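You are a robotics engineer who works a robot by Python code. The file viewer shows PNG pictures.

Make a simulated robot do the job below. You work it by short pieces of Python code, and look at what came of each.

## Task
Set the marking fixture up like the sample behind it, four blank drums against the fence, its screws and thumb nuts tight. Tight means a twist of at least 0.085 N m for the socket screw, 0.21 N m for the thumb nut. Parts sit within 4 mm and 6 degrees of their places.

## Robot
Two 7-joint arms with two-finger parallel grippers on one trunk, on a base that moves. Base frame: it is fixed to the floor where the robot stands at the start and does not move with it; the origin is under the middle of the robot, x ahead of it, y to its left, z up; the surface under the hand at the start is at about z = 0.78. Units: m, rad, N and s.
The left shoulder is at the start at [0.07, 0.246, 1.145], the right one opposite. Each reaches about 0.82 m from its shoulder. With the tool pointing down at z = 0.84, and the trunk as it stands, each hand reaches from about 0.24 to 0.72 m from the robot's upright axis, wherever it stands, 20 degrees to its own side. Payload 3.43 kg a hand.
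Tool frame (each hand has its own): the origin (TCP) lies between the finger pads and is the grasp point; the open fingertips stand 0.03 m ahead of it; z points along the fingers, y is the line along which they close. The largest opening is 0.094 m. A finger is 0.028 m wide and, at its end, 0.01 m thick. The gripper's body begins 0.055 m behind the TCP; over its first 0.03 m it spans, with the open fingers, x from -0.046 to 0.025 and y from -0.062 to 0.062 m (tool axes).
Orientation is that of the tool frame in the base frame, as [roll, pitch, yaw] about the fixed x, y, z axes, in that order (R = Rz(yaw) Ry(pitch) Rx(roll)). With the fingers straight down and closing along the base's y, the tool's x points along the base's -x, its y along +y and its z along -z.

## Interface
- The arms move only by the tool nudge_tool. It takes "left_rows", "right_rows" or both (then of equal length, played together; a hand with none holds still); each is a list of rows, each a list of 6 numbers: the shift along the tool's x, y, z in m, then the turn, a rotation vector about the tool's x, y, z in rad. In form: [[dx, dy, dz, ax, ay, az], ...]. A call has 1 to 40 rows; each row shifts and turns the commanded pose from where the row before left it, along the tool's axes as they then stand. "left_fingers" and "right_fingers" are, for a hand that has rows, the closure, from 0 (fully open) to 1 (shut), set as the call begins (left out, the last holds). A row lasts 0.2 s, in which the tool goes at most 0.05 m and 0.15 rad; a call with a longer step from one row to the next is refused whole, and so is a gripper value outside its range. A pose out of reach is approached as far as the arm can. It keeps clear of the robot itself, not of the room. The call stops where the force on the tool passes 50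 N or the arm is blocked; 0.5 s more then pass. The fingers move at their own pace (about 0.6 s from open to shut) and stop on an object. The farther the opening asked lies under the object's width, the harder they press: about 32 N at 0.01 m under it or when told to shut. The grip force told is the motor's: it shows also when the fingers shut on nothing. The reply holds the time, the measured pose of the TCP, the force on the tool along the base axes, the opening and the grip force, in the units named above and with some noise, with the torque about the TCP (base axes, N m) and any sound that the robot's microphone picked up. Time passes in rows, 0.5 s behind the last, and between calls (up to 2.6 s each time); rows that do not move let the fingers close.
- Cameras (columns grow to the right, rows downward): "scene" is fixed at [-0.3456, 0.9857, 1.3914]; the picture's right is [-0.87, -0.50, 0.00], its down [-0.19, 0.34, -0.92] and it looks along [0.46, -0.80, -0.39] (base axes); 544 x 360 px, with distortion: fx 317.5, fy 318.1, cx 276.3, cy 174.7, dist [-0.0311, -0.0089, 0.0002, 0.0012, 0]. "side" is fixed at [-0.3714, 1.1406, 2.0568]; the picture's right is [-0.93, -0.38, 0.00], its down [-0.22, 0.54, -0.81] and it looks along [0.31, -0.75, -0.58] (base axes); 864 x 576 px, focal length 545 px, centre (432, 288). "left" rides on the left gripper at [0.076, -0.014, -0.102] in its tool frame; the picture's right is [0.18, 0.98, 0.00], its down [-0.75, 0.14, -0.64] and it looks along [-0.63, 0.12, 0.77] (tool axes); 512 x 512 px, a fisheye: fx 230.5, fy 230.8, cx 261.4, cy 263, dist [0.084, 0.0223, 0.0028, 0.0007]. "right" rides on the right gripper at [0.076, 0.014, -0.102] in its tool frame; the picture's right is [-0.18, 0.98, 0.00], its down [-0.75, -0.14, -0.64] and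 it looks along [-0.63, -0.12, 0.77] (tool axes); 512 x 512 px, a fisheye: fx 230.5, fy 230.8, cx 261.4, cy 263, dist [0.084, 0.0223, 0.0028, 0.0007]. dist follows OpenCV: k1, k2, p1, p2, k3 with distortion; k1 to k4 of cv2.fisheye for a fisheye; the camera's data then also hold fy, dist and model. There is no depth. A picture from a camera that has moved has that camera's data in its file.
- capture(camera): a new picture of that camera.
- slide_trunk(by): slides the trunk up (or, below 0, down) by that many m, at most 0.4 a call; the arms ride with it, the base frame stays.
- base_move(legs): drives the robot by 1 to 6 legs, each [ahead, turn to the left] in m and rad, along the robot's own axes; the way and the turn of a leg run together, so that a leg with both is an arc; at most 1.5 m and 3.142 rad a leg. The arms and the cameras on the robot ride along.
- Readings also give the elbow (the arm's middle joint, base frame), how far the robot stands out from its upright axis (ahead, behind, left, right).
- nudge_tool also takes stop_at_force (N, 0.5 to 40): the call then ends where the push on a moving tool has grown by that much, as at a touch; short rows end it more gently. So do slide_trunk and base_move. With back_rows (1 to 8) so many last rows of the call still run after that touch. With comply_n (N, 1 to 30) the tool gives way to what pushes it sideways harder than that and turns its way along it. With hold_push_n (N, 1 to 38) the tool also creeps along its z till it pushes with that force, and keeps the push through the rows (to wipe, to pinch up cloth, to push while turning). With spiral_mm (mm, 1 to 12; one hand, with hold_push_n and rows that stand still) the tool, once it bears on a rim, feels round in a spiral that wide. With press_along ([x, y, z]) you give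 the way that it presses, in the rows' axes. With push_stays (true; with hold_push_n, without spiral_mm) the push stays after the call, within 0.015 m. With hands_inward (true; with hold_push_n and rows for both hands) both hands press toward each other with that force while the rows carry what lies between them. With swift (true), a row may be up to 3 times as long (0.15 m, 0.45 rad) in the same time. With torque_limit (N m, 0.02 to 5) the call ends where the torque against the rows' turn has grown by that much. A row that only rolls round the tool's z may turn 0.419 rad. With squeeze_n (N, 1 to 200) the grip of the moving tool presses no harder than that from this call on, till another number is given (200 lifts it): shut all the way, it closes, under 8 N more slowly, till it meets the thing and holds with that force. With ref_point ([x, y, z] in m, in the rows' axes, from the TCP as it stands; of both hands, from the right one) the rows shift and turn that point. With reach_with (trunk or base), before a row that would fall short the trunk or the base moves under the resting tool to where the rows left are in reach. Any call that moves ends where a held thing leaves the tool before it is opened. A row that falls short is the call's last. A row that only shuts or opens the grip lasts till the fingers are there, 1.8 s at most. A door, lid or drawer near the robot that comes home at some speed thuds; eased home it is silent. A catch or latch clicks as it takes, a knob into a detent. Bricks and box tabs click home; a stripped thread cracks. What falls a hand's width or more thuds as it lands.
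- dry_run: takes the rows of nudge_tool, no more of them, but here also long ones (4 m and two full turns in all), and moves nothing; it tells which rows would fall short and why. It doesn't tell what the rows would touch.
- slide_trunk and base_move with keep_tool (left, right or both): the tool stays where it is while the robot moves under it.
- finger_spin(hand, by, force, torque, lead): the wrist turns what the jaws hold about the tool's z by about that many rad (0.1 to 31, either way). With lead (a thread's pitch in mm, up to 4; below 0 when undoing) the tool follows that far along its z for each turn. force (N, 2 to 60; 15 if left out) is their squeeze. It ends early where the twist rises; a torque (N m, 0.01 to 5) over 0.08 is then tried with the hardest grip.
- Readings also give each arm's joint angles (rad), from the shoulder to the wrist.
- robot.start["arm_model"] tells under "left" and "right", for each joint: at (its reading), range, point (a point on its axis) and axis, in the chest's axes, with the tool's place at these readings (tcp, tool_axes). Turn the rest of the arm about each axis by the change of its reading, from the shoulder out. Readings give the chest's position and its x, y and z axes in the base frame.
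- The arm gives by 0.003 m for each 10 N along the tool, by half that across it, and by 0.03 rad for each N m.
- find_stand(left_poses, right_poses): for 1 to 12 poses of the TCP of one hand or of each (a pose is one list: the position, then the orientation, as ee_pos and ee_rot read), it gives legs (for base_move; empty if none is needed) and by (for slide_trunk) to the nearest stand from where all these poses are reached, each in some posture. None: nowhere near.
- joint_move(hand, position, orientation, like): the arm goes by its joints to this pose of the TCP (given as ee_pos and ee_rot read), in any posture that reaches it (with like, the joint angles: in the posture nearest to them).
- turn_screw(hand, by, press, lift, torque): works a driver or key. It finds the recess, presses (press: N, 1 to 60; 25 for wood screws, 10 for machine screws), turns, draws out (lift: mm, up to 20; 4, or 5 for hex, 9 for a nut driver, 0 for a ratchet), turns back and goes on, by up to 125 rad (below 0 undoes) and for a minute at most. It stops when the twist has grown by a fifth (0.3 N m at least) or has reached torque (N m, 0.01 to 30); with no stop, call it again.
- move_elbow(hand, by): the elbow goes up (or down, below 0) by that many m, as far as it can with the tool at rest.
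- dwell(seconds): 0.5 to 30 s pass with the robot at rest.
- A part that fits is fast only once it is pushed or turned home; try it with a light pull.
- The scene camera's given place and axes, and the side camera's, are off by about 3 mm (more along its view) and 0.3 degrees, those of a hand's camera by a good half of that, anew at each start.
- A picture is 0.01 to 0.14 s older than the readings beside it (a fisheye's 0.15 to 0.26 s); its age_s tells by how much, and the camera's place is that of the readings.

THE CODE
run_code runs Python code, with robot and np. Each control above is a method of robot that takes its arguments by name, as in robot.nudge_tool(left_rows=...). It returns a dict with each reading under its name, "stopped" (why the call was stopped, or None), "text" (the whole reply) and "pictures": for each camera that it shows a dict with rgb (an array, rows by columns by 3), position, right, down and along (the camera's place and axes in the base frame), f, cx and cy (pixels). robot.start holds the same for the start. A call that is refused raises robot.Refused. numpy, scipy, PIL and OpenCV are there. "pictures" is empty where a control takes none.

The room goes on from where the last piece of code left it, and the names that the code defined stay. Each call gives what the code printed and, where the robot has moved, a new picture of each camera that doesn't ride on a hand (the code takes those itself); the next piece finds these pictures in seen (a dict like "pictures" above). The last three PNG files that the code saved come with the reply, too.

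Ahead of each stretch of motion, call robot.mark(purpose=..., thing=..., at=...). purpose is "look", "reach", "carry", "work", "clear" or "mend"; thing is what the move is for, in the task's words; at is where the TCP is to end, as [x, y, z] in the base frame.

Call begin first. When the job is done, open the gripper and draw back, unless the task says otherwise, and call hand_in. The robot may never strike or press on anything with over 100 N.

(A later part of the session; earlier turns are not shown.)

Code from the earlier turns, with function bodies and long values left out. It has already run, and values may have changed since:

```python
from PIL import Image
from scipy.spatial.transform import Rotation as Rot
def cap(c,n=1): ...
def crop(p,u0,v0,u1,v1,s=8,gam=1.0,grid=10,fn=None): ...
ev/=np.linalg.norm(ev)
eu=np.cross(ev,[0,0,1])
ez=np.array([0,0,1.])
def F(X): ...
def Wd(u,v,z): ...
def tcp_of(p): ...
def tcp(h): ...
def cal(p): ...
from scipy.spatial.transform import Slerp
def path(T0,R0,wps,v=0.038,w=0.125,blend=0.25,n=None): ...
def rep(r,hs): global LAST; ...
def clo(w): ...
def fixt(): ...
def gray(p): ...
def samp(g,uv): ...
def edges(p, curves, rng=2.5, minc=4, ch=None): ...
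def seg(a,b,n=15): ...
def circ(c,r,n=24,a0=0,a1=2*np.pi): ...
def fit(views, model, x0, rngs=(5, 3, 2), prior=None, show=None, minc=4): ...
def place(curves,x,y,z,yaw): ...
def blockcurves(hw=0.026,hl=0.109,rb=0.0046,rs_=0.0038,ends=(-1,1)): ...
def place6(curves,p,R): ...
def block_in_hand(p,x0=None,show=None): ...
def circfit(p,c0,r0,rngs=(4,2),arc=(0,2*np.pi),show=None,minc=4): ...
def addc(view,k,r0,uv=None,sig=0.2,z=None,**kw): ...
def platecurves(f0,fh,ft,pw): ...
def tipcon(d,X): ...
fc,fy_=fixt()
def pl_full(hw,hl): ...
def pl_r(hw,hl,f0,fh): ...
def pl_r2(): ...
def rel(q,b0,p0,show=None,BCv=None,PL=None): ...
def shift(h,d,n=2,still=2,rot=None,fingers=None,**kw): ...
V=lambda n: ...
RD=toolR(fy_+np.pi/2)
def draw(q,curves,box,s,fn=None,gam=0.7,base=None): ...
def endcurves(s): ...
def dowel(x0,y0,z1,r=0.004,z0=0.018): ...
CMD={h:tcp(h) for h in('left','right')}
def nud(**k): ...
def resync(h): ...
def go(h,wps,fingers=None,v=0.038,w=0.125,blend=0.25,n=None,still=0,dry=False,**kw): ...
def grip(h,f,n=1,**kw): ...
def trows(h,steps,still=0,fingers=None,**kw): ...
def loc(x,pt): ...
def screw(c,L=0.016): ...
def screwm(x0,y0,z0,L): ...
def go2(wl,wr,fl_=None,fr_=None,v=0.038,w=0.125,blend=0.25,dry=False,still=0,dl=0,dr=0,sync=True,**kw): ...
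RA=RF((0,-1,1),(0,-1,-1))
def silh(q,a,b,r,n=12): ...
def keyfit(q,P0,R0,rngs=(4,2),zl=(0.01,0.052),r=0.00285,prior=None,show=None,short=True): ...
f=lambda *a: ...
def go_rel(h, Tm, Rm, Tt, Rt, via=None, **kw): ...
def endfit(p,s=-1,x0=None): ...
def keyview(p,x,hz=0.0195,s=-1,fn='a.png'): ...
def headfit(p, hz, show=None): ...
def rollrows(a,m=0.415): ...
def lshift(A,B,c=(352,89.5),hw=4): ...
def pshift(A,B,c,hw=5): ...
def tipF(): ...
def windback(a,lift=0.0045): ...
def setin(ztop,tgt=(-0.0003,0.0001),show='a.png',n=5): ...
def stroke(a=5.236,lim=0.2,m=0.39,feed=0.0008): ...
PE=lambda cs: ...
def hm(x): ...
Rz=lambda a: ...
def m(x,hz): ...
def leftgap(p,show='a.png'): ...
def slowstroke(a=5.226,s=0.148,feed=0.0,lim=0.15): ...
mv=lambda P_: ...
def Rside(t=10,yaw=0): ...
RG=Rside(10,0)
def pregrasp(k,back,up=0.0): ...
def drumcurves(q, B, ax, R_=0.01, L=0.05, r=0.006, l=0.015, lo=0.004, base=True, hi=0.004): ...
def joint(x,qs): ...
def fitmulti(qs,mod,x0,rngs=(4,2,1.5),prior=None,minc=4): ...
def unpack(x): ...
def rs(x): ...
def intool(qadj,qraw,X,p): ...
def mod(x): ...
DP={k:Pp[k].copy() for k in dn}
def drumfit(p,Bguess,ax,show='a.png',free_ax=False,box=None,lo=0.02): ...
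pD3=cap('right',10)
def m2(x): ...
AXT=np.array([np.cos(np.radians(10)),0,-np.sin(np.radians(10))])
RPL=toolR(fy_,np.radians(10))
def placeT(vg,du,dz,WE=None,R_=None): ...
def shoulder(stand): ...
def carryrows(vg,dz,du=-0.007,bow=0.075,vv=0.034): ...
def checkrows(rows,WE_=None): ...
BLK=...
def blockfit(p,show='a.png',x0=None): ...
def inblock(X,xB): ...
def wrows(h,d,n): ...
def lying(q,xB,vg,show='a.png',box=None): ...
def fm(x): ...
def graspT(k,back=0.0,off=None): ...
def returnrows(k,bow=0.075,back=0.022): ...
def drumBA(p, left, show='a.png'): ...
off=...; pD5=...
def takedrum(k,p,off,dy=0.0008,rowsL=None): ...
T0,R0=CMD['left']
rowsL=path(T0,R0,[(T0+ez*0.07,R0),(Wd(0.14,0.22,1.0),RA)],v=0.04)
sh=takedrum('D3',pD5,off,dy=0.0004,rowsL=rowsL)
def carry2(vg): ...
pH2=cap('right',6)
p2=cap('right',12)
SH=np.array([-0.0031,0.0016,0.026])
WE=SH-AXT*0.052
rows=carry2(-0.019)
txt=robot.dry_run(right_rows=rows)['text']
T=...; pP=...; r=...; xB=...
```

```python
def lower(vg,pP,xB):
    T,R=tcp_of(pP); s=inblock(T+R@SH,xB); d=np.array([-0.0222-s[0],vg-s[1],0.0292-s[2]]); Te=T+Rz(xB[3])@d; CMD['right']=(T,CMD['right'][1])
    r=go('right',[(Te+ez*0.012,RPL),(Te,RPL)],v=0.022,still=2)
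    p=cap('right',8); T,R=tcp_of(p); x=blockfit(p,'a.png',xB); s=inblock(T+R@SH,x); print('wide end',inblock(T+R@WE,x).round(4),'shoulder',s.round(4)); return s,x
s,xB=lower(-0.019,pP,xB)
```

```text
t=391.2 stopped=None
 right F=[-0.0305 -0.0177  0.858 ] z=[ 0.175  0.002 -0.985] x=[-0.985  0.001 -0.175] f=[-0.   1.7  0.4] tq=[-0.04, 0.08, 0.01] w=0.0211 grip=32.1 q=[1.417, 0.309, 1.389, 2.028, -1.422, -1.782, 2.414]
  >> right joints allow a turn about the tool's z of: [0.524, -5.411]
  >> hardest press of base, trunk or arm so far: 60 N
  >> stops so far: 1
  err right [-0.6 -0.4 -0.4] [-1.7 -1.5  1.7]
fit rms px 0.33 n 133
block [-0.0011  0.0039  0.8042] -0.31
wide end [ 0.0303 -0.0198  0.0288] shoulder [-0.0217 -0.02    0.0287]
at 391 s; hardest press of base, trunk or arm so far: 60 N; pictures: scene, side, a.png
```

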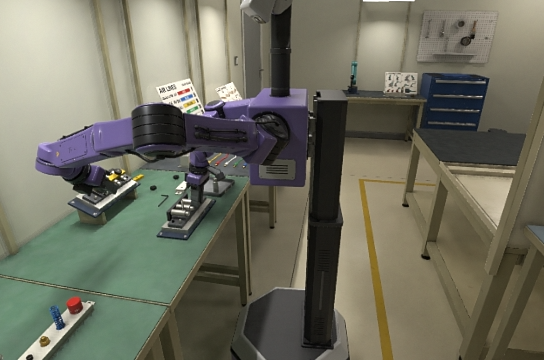

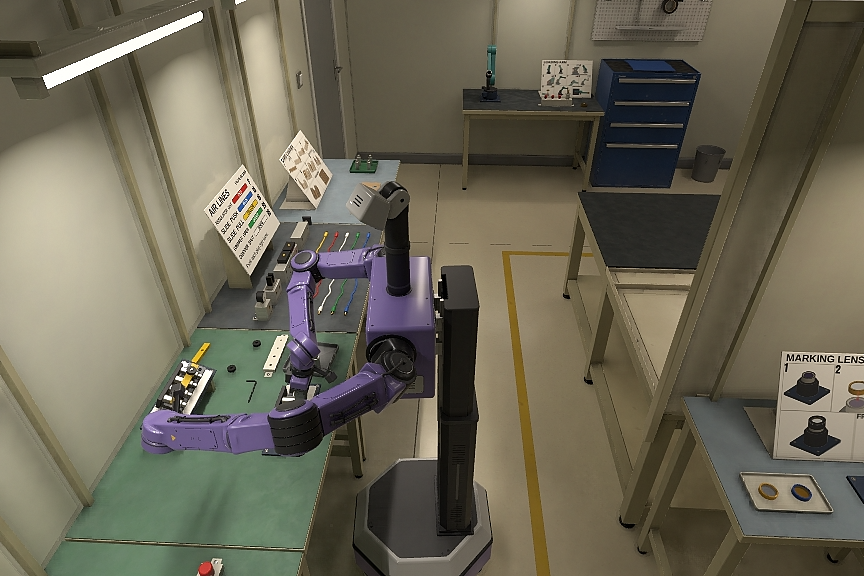

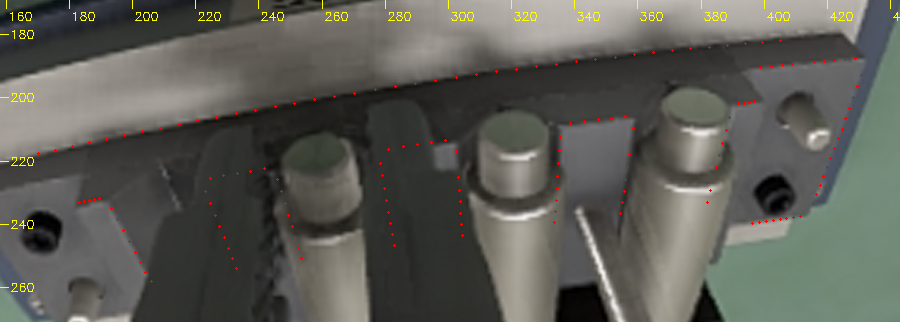

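```python
T0,R0=CMD['right']; robot.mark(purpose='clear',thing='blank drum',at=[float(a) for a in T0+ez*0.07])
grip('right',clo(0.028),1)
DOFF=eu*0.0015+ev*0.0005+ez*0.0006
T0,R0=CMD['right']; T1=T0+ez*0.07-eu*0.004; Te=graspT('D1',0.022); Th=graspT('D1',0.034)+ez*0.065; sl=Slerp([0,1],Rot.from_matrix([R0,RG])); m=0.5*T1+0.5*Th+eu*0.045; m[2]=0.935
rows=path(T0,R0,[(T1,R0),(m,sl(0.5).as_matrix()),(Th,RG),(Te,RG)],v=0.036,w=0.13); checkrows(rows); txt=robot.dry_run(right_rows=rows)['text']; print(len(rows),txt)
if txt.startswith('every'):
    robot.mark(purpose='reach',thing='blank drum',at=[float(a) for a in graspT('D1')])
    r=nud(right_rows=rows+[[0.]*6]*3)
    pD6=cap('right',10); off=drumBA(pD6,['D1'])
    crop(cal(pD6),170,90,350,230,6,0.7,10,'b.png')
```

```text
t=391.8 stopped=None
 right F=[-0.0304 -0.0176  0.858 ] z=[ 0.175  0.001 -0.985] x=[-0.985  0.001 -0.175] f=[-1.5 -0.3  0.7] tq=[-0.03, 0.01, -0.01] w=0.0279 grip=0.2 q=[1.417, 0.307, 1.389, 2.026, -1.421, -1.784, 2.414]
  >> right joints allow a turn about the tool's z of: [0.524, -5.411]
  >> hardest press of base, trunk or arm so far: 60 N
  >> stops so far: 1
  err right [-0.2 -0.2 -0.2] [-0.5 -0.6  1.4]
0.029,-0.016,0.840|0.840|0.380  0.028,-0.016,0.861|0.861|0.375  0.026,-0.018,0.892|0.892|0.368  0.028,-0.030,0.900|0.904|0.360  0.032,-0.047,0.897|0.906|0.353  0.035,-0.063,0.894|0.908|0.347  0.038,-0.079,0.890|0.910|0.344  0.040,-0.094,0.887|0.912|0.343  0.042,-0.109,0.885|0.915|0.343  0.044,-0.124,0.882|0.917|0.346  0.046,-0.138,0.880|0.920|0.350  0.042,-0.151,0.877|0.921|0.351  0.033,-0.164,0.872|0.921|0.348  0.024,-0.176,0.868|0.921|0.347  0.015,-0.188,0.865|0.921|0.347  0.006,-0.200,0.862|0.921|0.348  -0.003,-0.212,0.859|0.920|0.350  -0.011,-0.223,0.857|0.920|0.353  -0.019,-0.234,0.855|0.919|0.357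  -0.024,-0.240,0.845|0.909|0.364  -0.025,-0.236,0.815|0.879|0.381  -0.025,-0.232,0.795|0.859|0.393  -0.025,-0.231,0.788|0.852|0.397
23 every row is in reach
t=397.1 stopped=None
 right F=[-0.0274 -0.2564  0.8472] z=[ 0.003  0.985 -0.174] x=[-0.001  0.174  0.985] f=[ 0.1 -0.3 -0.6] tq=[0.05, -0.04, -0.01] w=0.0279 grip=0.1 q=[0.764, 1.485, 1.555, 1.97, 0.216, -1.049, 1.073]
  >> right joints allow a turn about the tool's z of: [1.92, -4.014]
  >> hardest press of base, trunk or arm so far: 60 N
  >> stops so far: 1
  err right [-0.4 -0.3 -0.1] [-2.8 -0.6 -0.8]
rms 0.47 85
offset [ 0.0015  0.0005 -0.0002] shoulder in tool [-0.0036  0.0019  0.0482]
at 397 s; hardest press of base, trunk or arm so far: 60 N; pictures: scene, side, a.png, b.png
```

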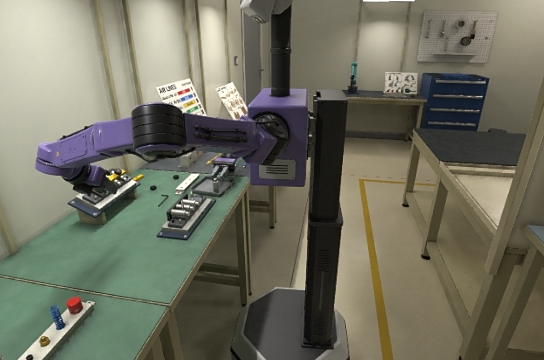

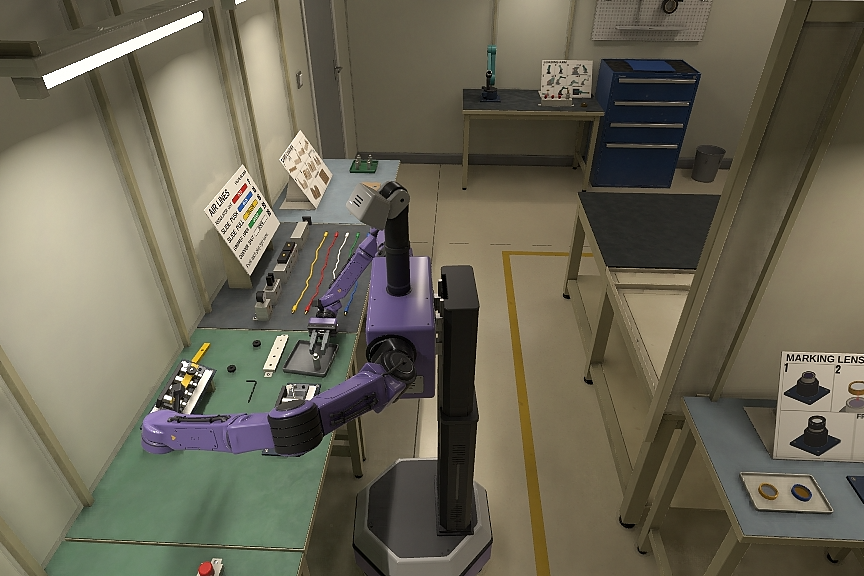

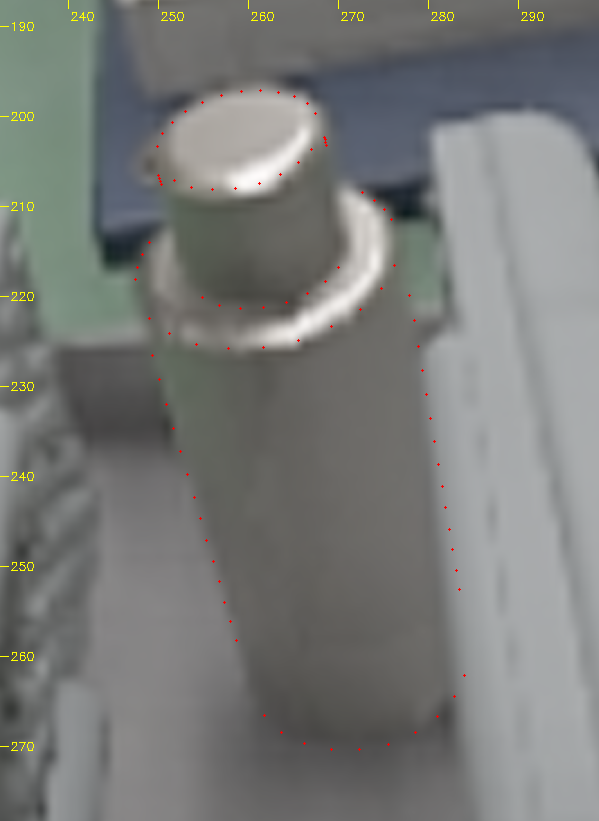

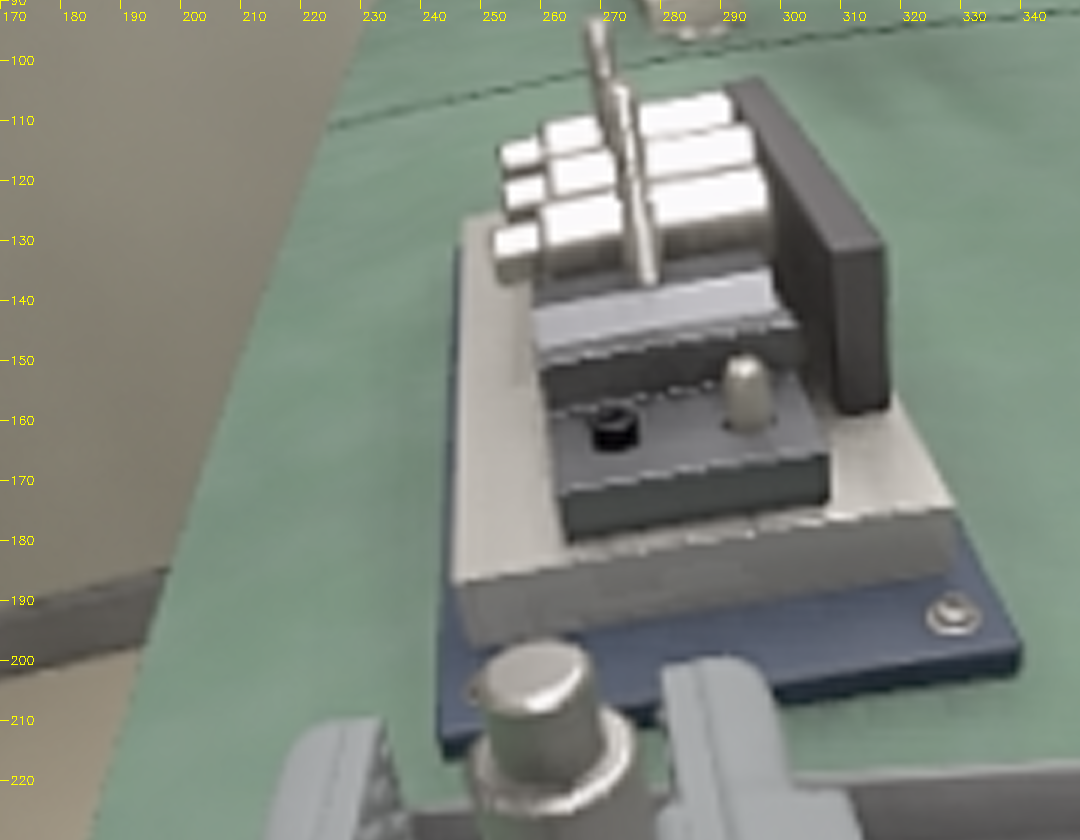

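```python
T,R=tcp_of(pD6); CMD['right']=(T,CMD['right'][1])
r=go('right',[(T+R@np.array([-0.0006,0.0006,0.0228]),RG)],v=0.012,still=2,fingers=clo(0.034))
p3=cap('right',12); o=drumBA(p3,['D1'],'b.png')
Image.fromarray(np.hstack([crop(cal(a),235,200,295,295,9,0.7,5) for a in (p2,p3)])).save('a.png')
```

```text
t=398.4 stopped=None
 right F=[-0.0263 -0.232   0.8421] z=[ 0.001  0.985 -0.173] x=[-0.     0.173  0.985] f=[-0.5  0.3 -0.1] tq=[-0.03, -0.01, -0.03] w=0.034 grip=0.0 q=[0.773, 1.433, 1.545, 1.983, 0.194, -0.972, 1.052]
  >> right joints allow a turn about the tool's z of: [1.92, -4.189]
  >> hardest press of base, trunk or arm so far: 60 N
  >> stops so far: 1
  err right [ 0.4  2.1 -0.6] [-1.   0.2 -0.1]
rms 0.47 84
offset [ 0.0015  0.0031 -0.0005] shoulder in tool [-0.0027  0.0009  0.0258]
at 398 s; hardest press of base, trunk or arm so far: 60 N; pictures: scene, side, b.png, a.png
```

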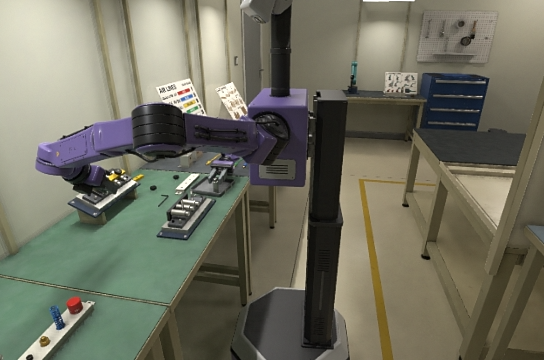

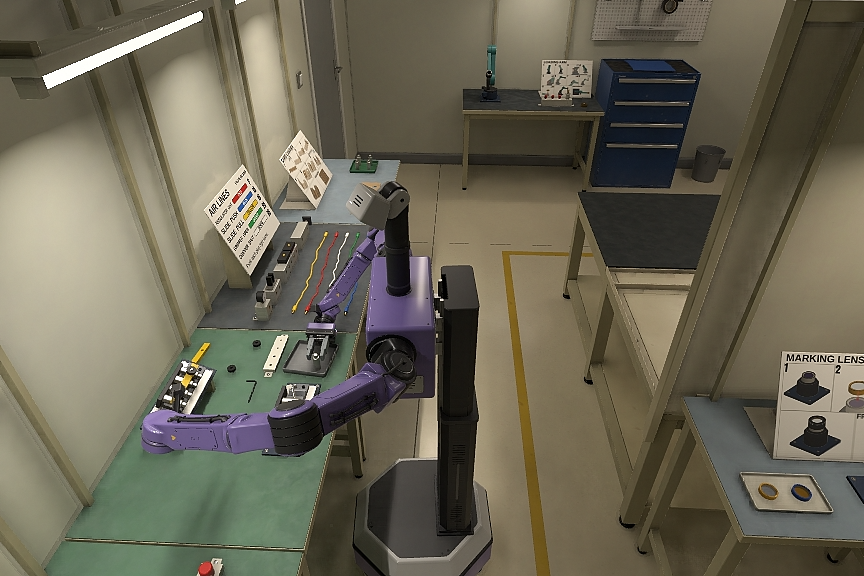

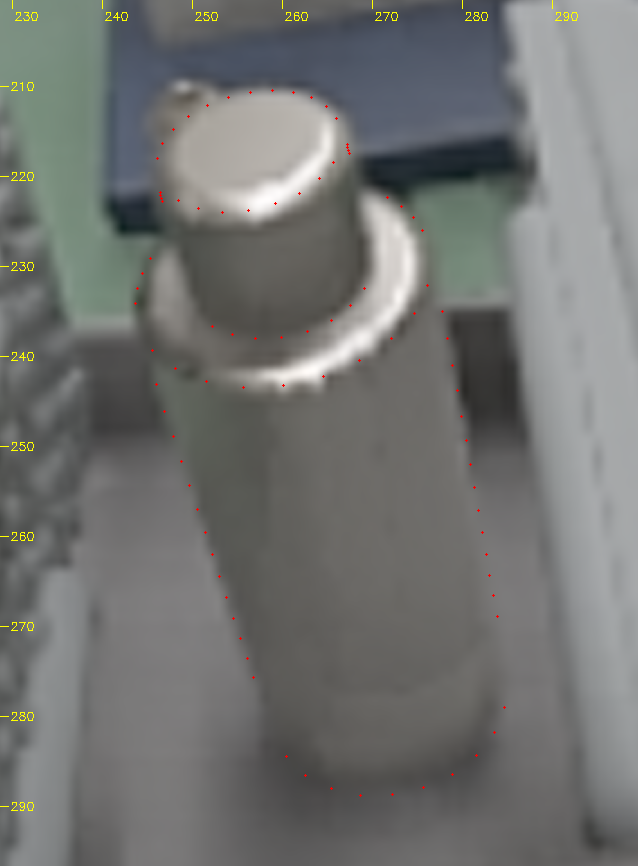

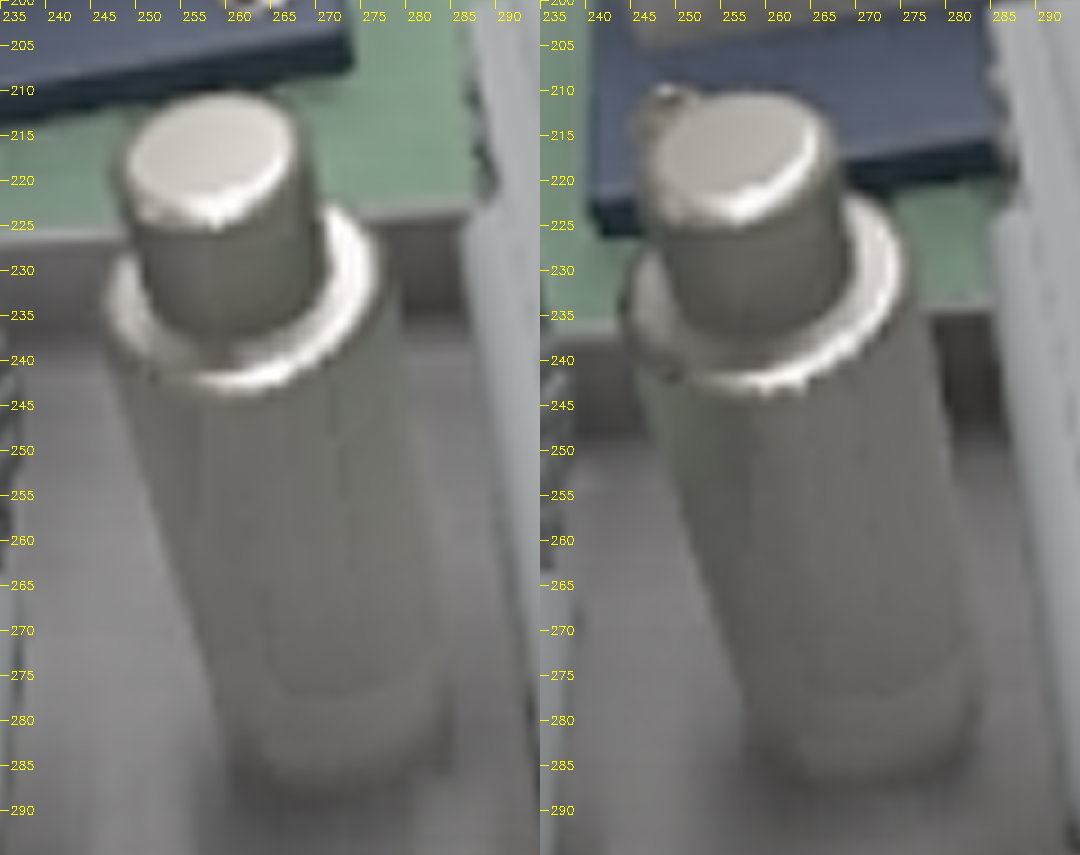

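```python
r=grip('right',1.0,2)
SH=np.array([-0.0027,0.0016,0.0258]); WE=SH-AXT*0.052; BCEN=np.array([-0.0005,0.003,0.8043])
rows=carry2(-0.057); checkrows(rows); txt=robot.dry_run(right_rows=rows)['text']; print(len(rows),txt)
if txt.startswith('every') and 0.019<r['right_width']<0.023:
    robot.mark(purpose='carry',thing='blank drum',at=[float(a) for a in placeT(-0.057,-0.003,0.002)])
    r=nud(right_rows=rows+[[0.]*6]*3)
    pP=cap('right',10); qP=cal(pP); T,R=tcp_of(pP)
    BLK0=BLK; BLK=[seg((-0.026,-0.108,0.01),(-0.026,-0.08,0.01),10),seg((-0.025,-0.109,0.01),(0.025,-0.109,0.01),12),seg((-0.026,0.078,0.01),(-0.026,0.108,0.01),10),seg((-0.025,0.109,0.01),(0.025,0.109,0.01),14),seg((-0.026,-0.108,0.0),(-0.026,0.108,0.0),40)]+[seg((-0.025,v,0.022),(-0.005,v,0.022),6) for v in(-0.046,-0.068)]+[seg((-0.026,a,0.022),(-0.026,b,0.022),5) for a,b in((0.031,0.045),(-0.007,0.007),(-0.045,-0.031),(-0.075,-0.069))]
    xB=blockfit(pP,None)
    print('wide end',inblock(T+R@WE,xB).round(4),'shoulder',inblock(T+R@SH,xB).round(4))
    draw(qP,place(BLK,*xB)+drumcurves(qP,T+R@WE,R@AXT,0.011,0.052,0.0066,0.012),(200,135,430,300),5,'a.png');
```

```text
t=399.2 stopped=None
 right F=[-0.0263 -0.232   0.8424] z=[ 0.001  0.985 -0.174] x=[-0.001  0.174  0.985] f=[ 0.2  0.6 -0.7] tq=[-0.02, -0.01, 0.0] w=0.021 grip=32.1 q=[0.773, 1.435, 1.545, 1.984, 0.192, -0.972, 1.052]
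  >> right joints allow a turn about the tool's z of: [1.92, -4.189]
  >> hardest press of base, trunk or arm so far: 60 N
  >> stops so far: 1
  err right [0.3 1.2 0. ] [-1.  -0.2 -0.7]
-0.025,-0.208,0.790|0.854|0.389  -0.025,-0.208,0.810|0.874|0.376  -0.025,-0.207,0.841|0.905|0.356  -0.022,-0.205,0.859|0.923|0.344  -0.017,-0.199,0.862|0.925|0.341  -0.012,-0.192,0.863|0.925|0.339  -0.006,-0.186,0.864|0.925|0.336  0.000,-0.179,0.866|0.924|0.335  0.006,-0.172,0.869|0.924|0.334  0.013,-0.164,0.872|0.923|0.333  0.019,-0.156,0.875|0.923|0.333  0.025,-0.148,0.878|0.922|0.333  0.028,-0.139,0.880|0.919|0.331  0.028,-0.130,0.882|0.916|0.328  0.029,-0.120,0.884|0.913|0.327  0.029,-0.110,0.886|0.910|0.326  0.029,-0.099,0.889|0.907|0.326  0.029,-0.088,0.891|0.905|0.328  0.028,-0.076,0.894|0.902|0.331  0.027,-0.064,0.897|0.900|0.335  0.026,-0.057,0.898|0.899|0.338  0.025,-0.054,0.899|0.899|0.339
22 every row is in reach
t=404.3 stopped=None
 right F=[-0.0343 -0.0562  0.9236] z=[ 0.176  0.005 -0.984] x=[-0.984 -0.002 -0.177] f=[-0.4 -1.1 -1.5] tq=[-0.04, 0.04, 0.02] w=0.021 grip=31.4 q=[1.538, 0.459, 1.492, 2.201, -1.215, -1.89, 2.443]
  >> right joints allow a turn about the tool's z of: [0.698, -5.76]
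  >> hardest press of base, trunk or arm so far: 60 N
  >> stops so far: 1
  err right [-0.7 -0.5 -0.3] [-5.  -2.9 -1.6]
fit rms px 0.26 n 117
block [-0.0052  0.0051  0.8123] 0.12
wide end [ 0.0299 -0.0594  0.0865] shoulder [-0.0221 -0.0594  0.0864]
at 404 s; hardest press of base, trunk or arm so far: 60 N; pictures: scene, side, a.png
```

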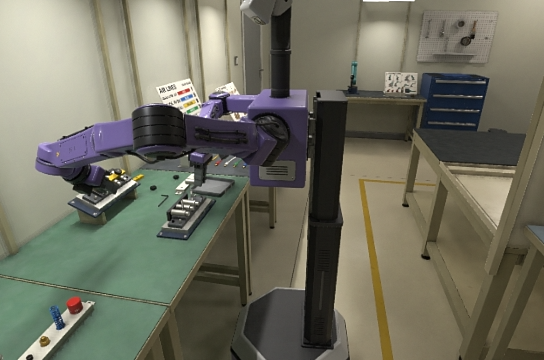

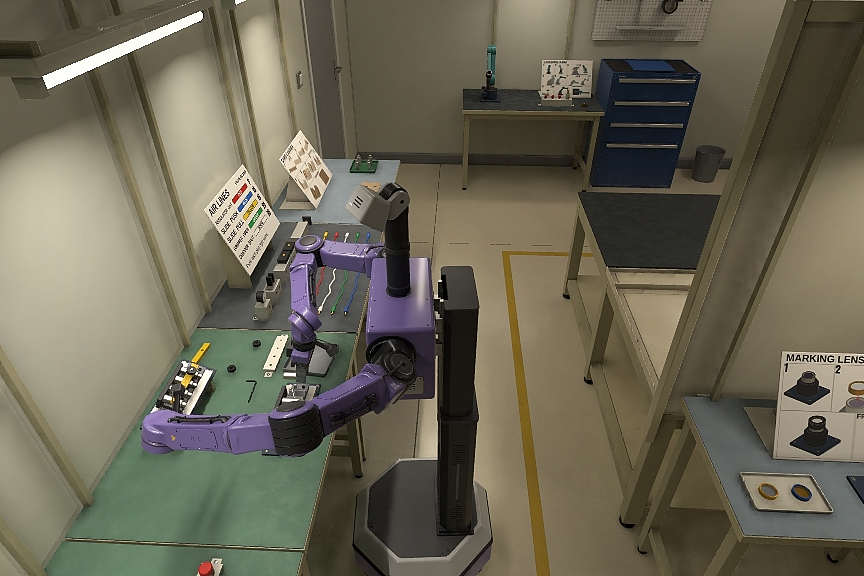

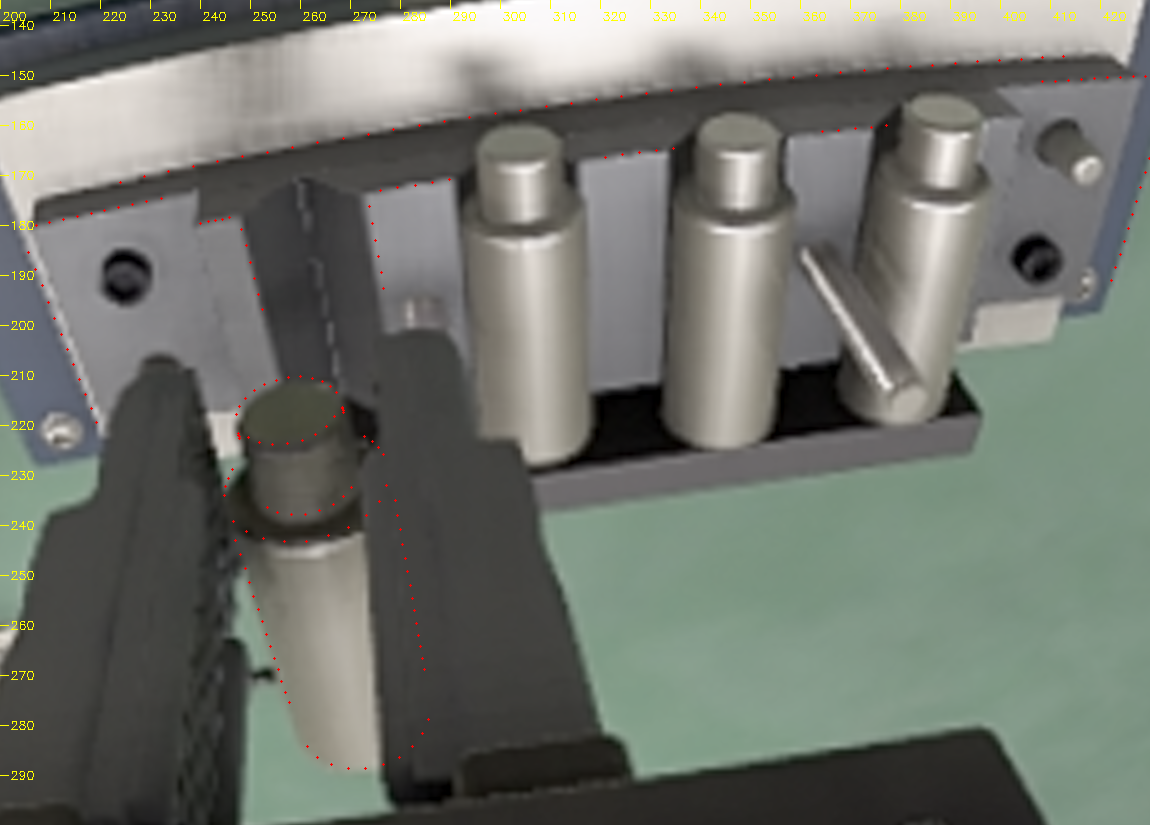

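```python
BLK=[seg((-0.026,-0.108,0.01),(-0.026,-0.08,0.01),10),seg((-0.025,-0.109,0.01),(0.025,-0.109,0.01),12),seg((-0.026,0.082,0.01),(-0.026,0.106,0.01),10),seg((-0.026,-0.108,0.0),(-0.026,0.108,0.0),40)]+[seg((-0.025,v,0.022),(-0.005,v,0.022),6) for v in(-0.046,-0.068)]+[seg((-0.026,a,0.022),(-0.026,b,0.022),5) for a,b in((0.031,0.045),(-0.007,0.007),(-0.045,-0.031),(-0.075,-0.069))]+[seg((-0.0255,v,0.022),(-0.021,v,0.022),4) for v in(-0.030,-0.008,0.008,0.030,0.046,0.068)]+[seg((-0.026,0.109,0.001),(-0.026,0.109,0.009),4),circ((0.013,0.093,0.013),0.005,12),circ((-0.013,-0.093,0.013),0.005,12)]
def blockfit(p,show='a.png',x0=None):
    q=cal(p); x=fit([q],lambda x:place(BLK,*x),[*Wd(*BCEN),fy_] if x0 is None else x0,rngs=(2.5,1.5,1.2),show=show); print('block',F(x[:3]).round(4),np.degrees(x[3]-fy_).round(2)); return x
xB=blockfit(pP); print('wide end',inblock(T+R@WE,xB).round(4),'shoulder',inblock(T+R@SH,xB).round(4))
```

```text
fit rms px 0.41 n 156
block [-0.0011  0.0041  0.8045] 0.03
wide end [ 0.0259 -0.0584  0.0943] shoulder [-0.0261 -0.0585  0.0941]
at 404 s; hardest press of base, trunk or arm so far: 60 N; pictures: a.png
```

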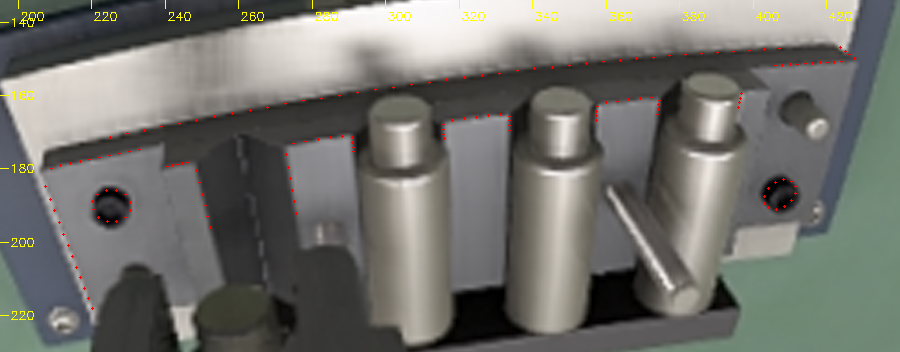

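```python
s,xB=lower(-0.0568,pP,xB)
```

```text
t=406.0 stopped=None
 right F=[-0.0306 -0.0551  0.8587] z=[ 0.176  0.004 -0.984] x=[-0.984 -0.002 -0.176] f=[-0.9 -0.3 -1. ] tq=[-0.04, 0.07, -0.02] w=0.021 grip=31.9 q=[1.391, 0.449, 1.412, 2.142, -1.438, -1.813, 2.391]
  >> right joints allow a turn about the tool's z of: [0.524, -5.411]
  >> hardest press of base, trunk or arm so far: 60 N
  >> stops so far: 1
  err right [-0.2 -0.6  0.1] [-3.5 -1.9 -0.7]
fit rms px 0.47 n 135
block [-0.0016  0.0036  0.8047] -0.22
wide end [ 0.0304 -0.0568  0.0292] shoulder [-0.0216 -0.057   0.0291]
at 406 s; hardest press of base, trunk or arm so far: 60 N; pictures: scene, side, a.png
```

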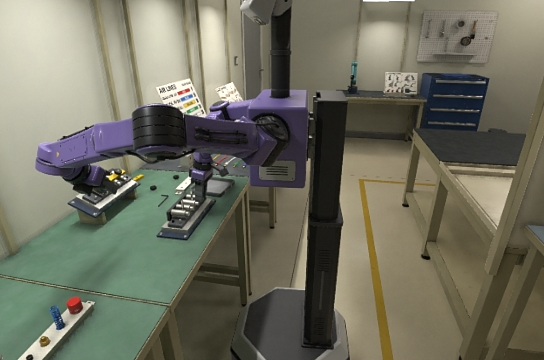

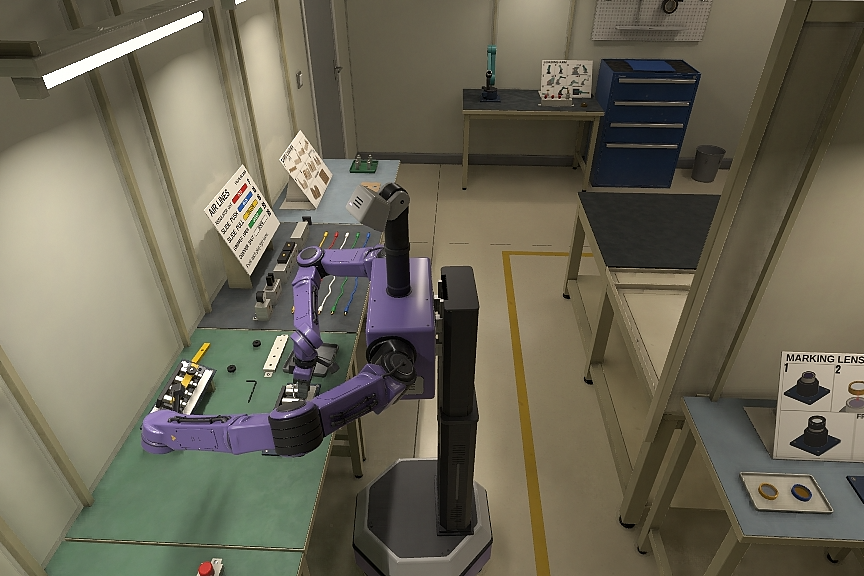

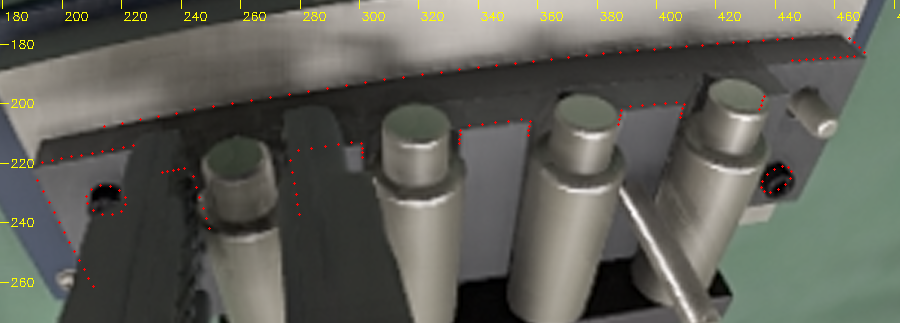

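```python
grip('right',clo(0.028),1)
T0=CMD['right'][0]; f0=F(T0)
Tp=Wd(f0[0]-0.030,f0[1]+0.0187,0.8595)
robot.mark(purpose='work',thing='blank drums against the fence',at=[float(a) for a in Tp+eu*0.011])
r=go('right',[(Wd(f0[0]-0.033,f0[1],0.861),RPL),(Tp,RPL)],v=0.016,still=2,blend=0.15)
pP=cap('right',8); T,R=tcp_of(pP); xB=blockfit(pP,'a.png',xB)
fc_=[inblock(T+R@np.array([-0.014,0.0016+s*0.019,0.03]),xB).round(4) for s in(-1,1)]; print('finger corners',fc_)
if abs(fc_[0][1]+0.057)<0.003 and 0.025<fc_[0][2]<0.0305:
    r=nud(right_rows=wrows('right',eu*0.004,1)+wrows('right',eu*0.013,5)+[[0.]*6]*2,stop_at_force=7)
    pP=cap('right',8); T,R=tcp_of(pP); xB=blockfit(pP,'b.png',xB)
    print('finger corners',[inblock(T+R@np.array([-0.014,0.0016+s*0.019,0.03]),xB).round(4) for s in(-1,1)])
```

```text
t=406.6 stopped=None
 right F=[-0.0304 -0.0549  0.8588] z=[ 0.175  0.003 -0.985] x=[-0.985 -0.002 -0.175] f=[-0.6 -0.3  0.7] tq=[0.02, -0.03, -0.02] w=0.0277 grip=0.4 q=[1.393, 0.449, 1.412, 2.14, -1.438, -1.812, 2.389]
  >> right joints allow a turn about the tool's z of: [0.524, -5.411]
  >> hardest press of base, trunk or arm so far: 60 N
  >> stops so far: 1
  err right [ 0.  -0.2  0.1] [-2.5 -1.3 -0.7]
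t=408.3 stopped=None
 right F=[-0.06   -0.0371  0.8597] z=[ 0.175  0.003 -0.985] x=[-0.985 -0.002 -0.175] f=[ 0.1 -0.3 -0.8] tq=[0.0, 0.02, 0.05] w=0.028 grip=0.1 q=[1.408, 0.356, 1.382, 2.157, -1.424, -1.829, 2.51]
  >> right joints allow a turn about the tool's z of: [0.524, -5.585]
  >> hardest press of base, trunk or arm so far: 60 N
  >> stops so far: 1
  err right [ 0.5 -1.   0.2] [-2.9 -1.  -0.6]
fit rms px 0.63 n 114
block [-0.0011  0.0039  0.8046] -0.55
finger corners [array([-0.0393, -0.0587,  0.0279]), array([-0.0397, -0.0207,  0.028 ])]
t=410.1 stopped=stopped in row 7 (right hand): the force on the tool changed by as much as was asked; the commanded pose now lies on the row's line, as far along as the tool got
 right F=[-0.0494 -0.0359  0.8598] z=[ 0.161  0.003 -0.987] x=[-0.987 -0.003 -0.161] f=[-2.5  0.8 -1.1] tq=[-0.05, 0.09, 0.03] w=0.028 grip=0.1 q=[1.421, 0.367, 1.4, 2.133, -1.395, -1.817, 2.463]
  >> right joints allow a turn about the tool's z of: [0.524, -5.585]
  >> hardest press of base, trunk or arm so far: 60 N
  >> stops so far: 1
  >> stopped in row 7 (right hand): the force on the tool changed by as much as was asked; the commanded pose now lies on the row's line, as far along as the tool got
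  err right [-6.1  0.6  0.2] [-2.7 13.4 -1.9]
fit rms px 0.65 n 124
block [-5.000e-04  4.100e-03  8.046e-01] -0.26
finger corners [array([-0.03  , -0.0573,  0.0277]), array([-0.0302, -0.0193,  0.0278])]
at 410 s; hardest press of base, trunk or arm so far: 60 N; pictures: scene, side, a.png, b.png
```

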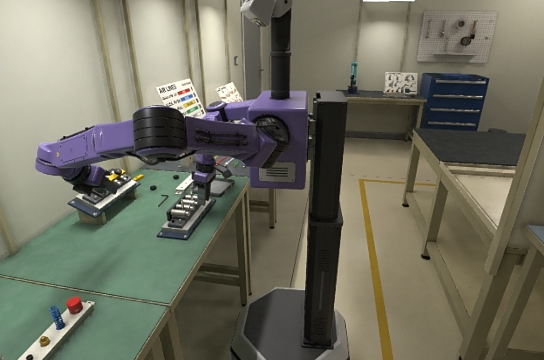

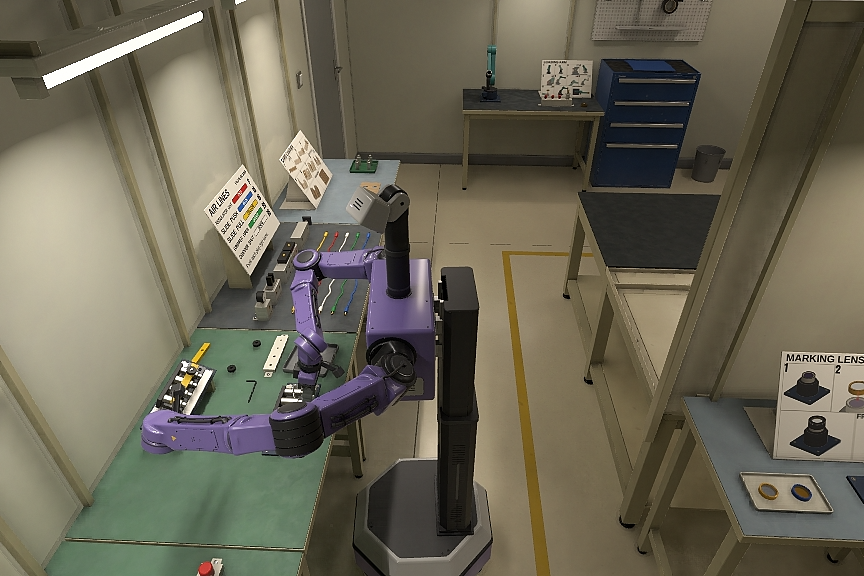

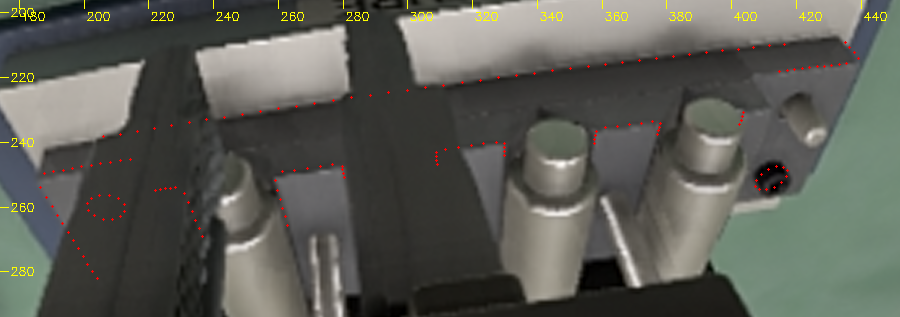

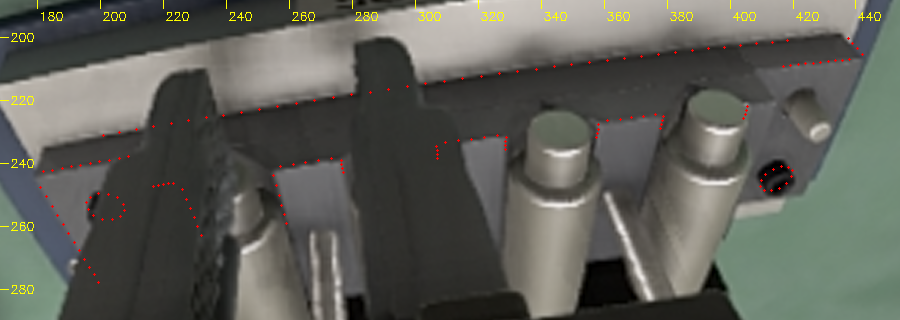

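```python
T0,R0=CMD['right']; Tv=Wd(0.25,-0.24,0.93)
robot.mark(purpose='reach',thing='clamp bar',at=[float(a) for a in Wd(0.392,-0.237,0.812)])
rows=path(T0,R0,[(T0-eu*0.009+ez*0.004,RPL),(T0-eu*0.008+ez*0.03,RPL),(T0+ez*0.075-ev*0.005,RPL)],v=0.028)
T1=T0+ez*0.075-ev*0.005
rows=[a for a in wrows('right',-eu*0.006+ez*0.001,1)]; T1=T0-eu*0.006+ez*0.001
rows+=path(T1,R0,[(T1-eu*0.002+ez*0.075,RPL),(Wd(0.08,-0.13,0.945),Slerp([0,1],Rot.from_matrix([RPL,RD]))(0.45).as_matrix()),(Tv,RD)],v=0.036,w=0.13)
checkrows(rows); txt=robot.dry_run(right_rows=rows)['text']; print(len(rows),txt)
if txt.startswith('every'):
    r=nud(right_rows=rows+[[0.]*6]*3,right_fingers=clo(0.028))
    pV=cap('right',10); Image.fromarray(np.clip(pV['rgb'],0,255).astype(np.uint8)).resize((1024,1024),Image.BICUBIC).save('a.png')
    pl=cap('left',8); crop(cal(pl),290,70,390,200,8,0.7,10,'b.png')
```

```text
0.004,-0.034,0.836|0.836|0.353  0.004,-0.034,0.843|0.843|0.351  0.003,-0.034,0.864|0.864|0.346  0.004,-0.035,0.896|0.896|0.340  0.018,-0.041,0.911|0.911|0.339  0.040,-0.050,0.912|0.914|0.343  0.063,-0.060,0.913|0.915|0.351  0.084,-0.071,0.914|0.917|0.361  0.104,-0.082,0.915|0.919|0.375  0.124,-0.093,0.915|0.920|0.391  0.143,-0.104,0.912|0.918|0.410  0.162,-0.117,0.909|0.916|0.430  0.181,-0.129,0.906|0.914|0.452  0.199,-0.143,0.903|0.912|0.475  0.217,-0.158,0.900|0.910|0.499  0.234,-0.173,0.897|0.908|0.523  0.245,-0.183,0.896|0.907|0.538  0.248,-0.186,0.895|0.906|0.543
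18 every row is in reach
t=414.4 stopped=None
 right F=[ 0.2521 -0.2403  0.9271] z=[-0.007  0.004 -1.   ] x=[ 0.    -1.    -0.004] f=[ 0.5 -0.6  0.2] tq=[-0.01, -0.01, -0.02] w=0.028 grip=0.1 q=[1.311, 0.586, 1.918, 1.216, -1.134, -2.073, -0.204]
  >> right joints allow a turn about the tool's z of: [3.316, -2.967]
  >> hardest press of base, trunk or arm so far: 60 N
  >> stops so far: 1
  err right [ 2.1 -0.3 -2.9] [-7.1 -4.2  0.6]
at 414 s; hardest press of base, trunk or arm so far: 60 N; pictures: scene, side, a.png, b.png
```

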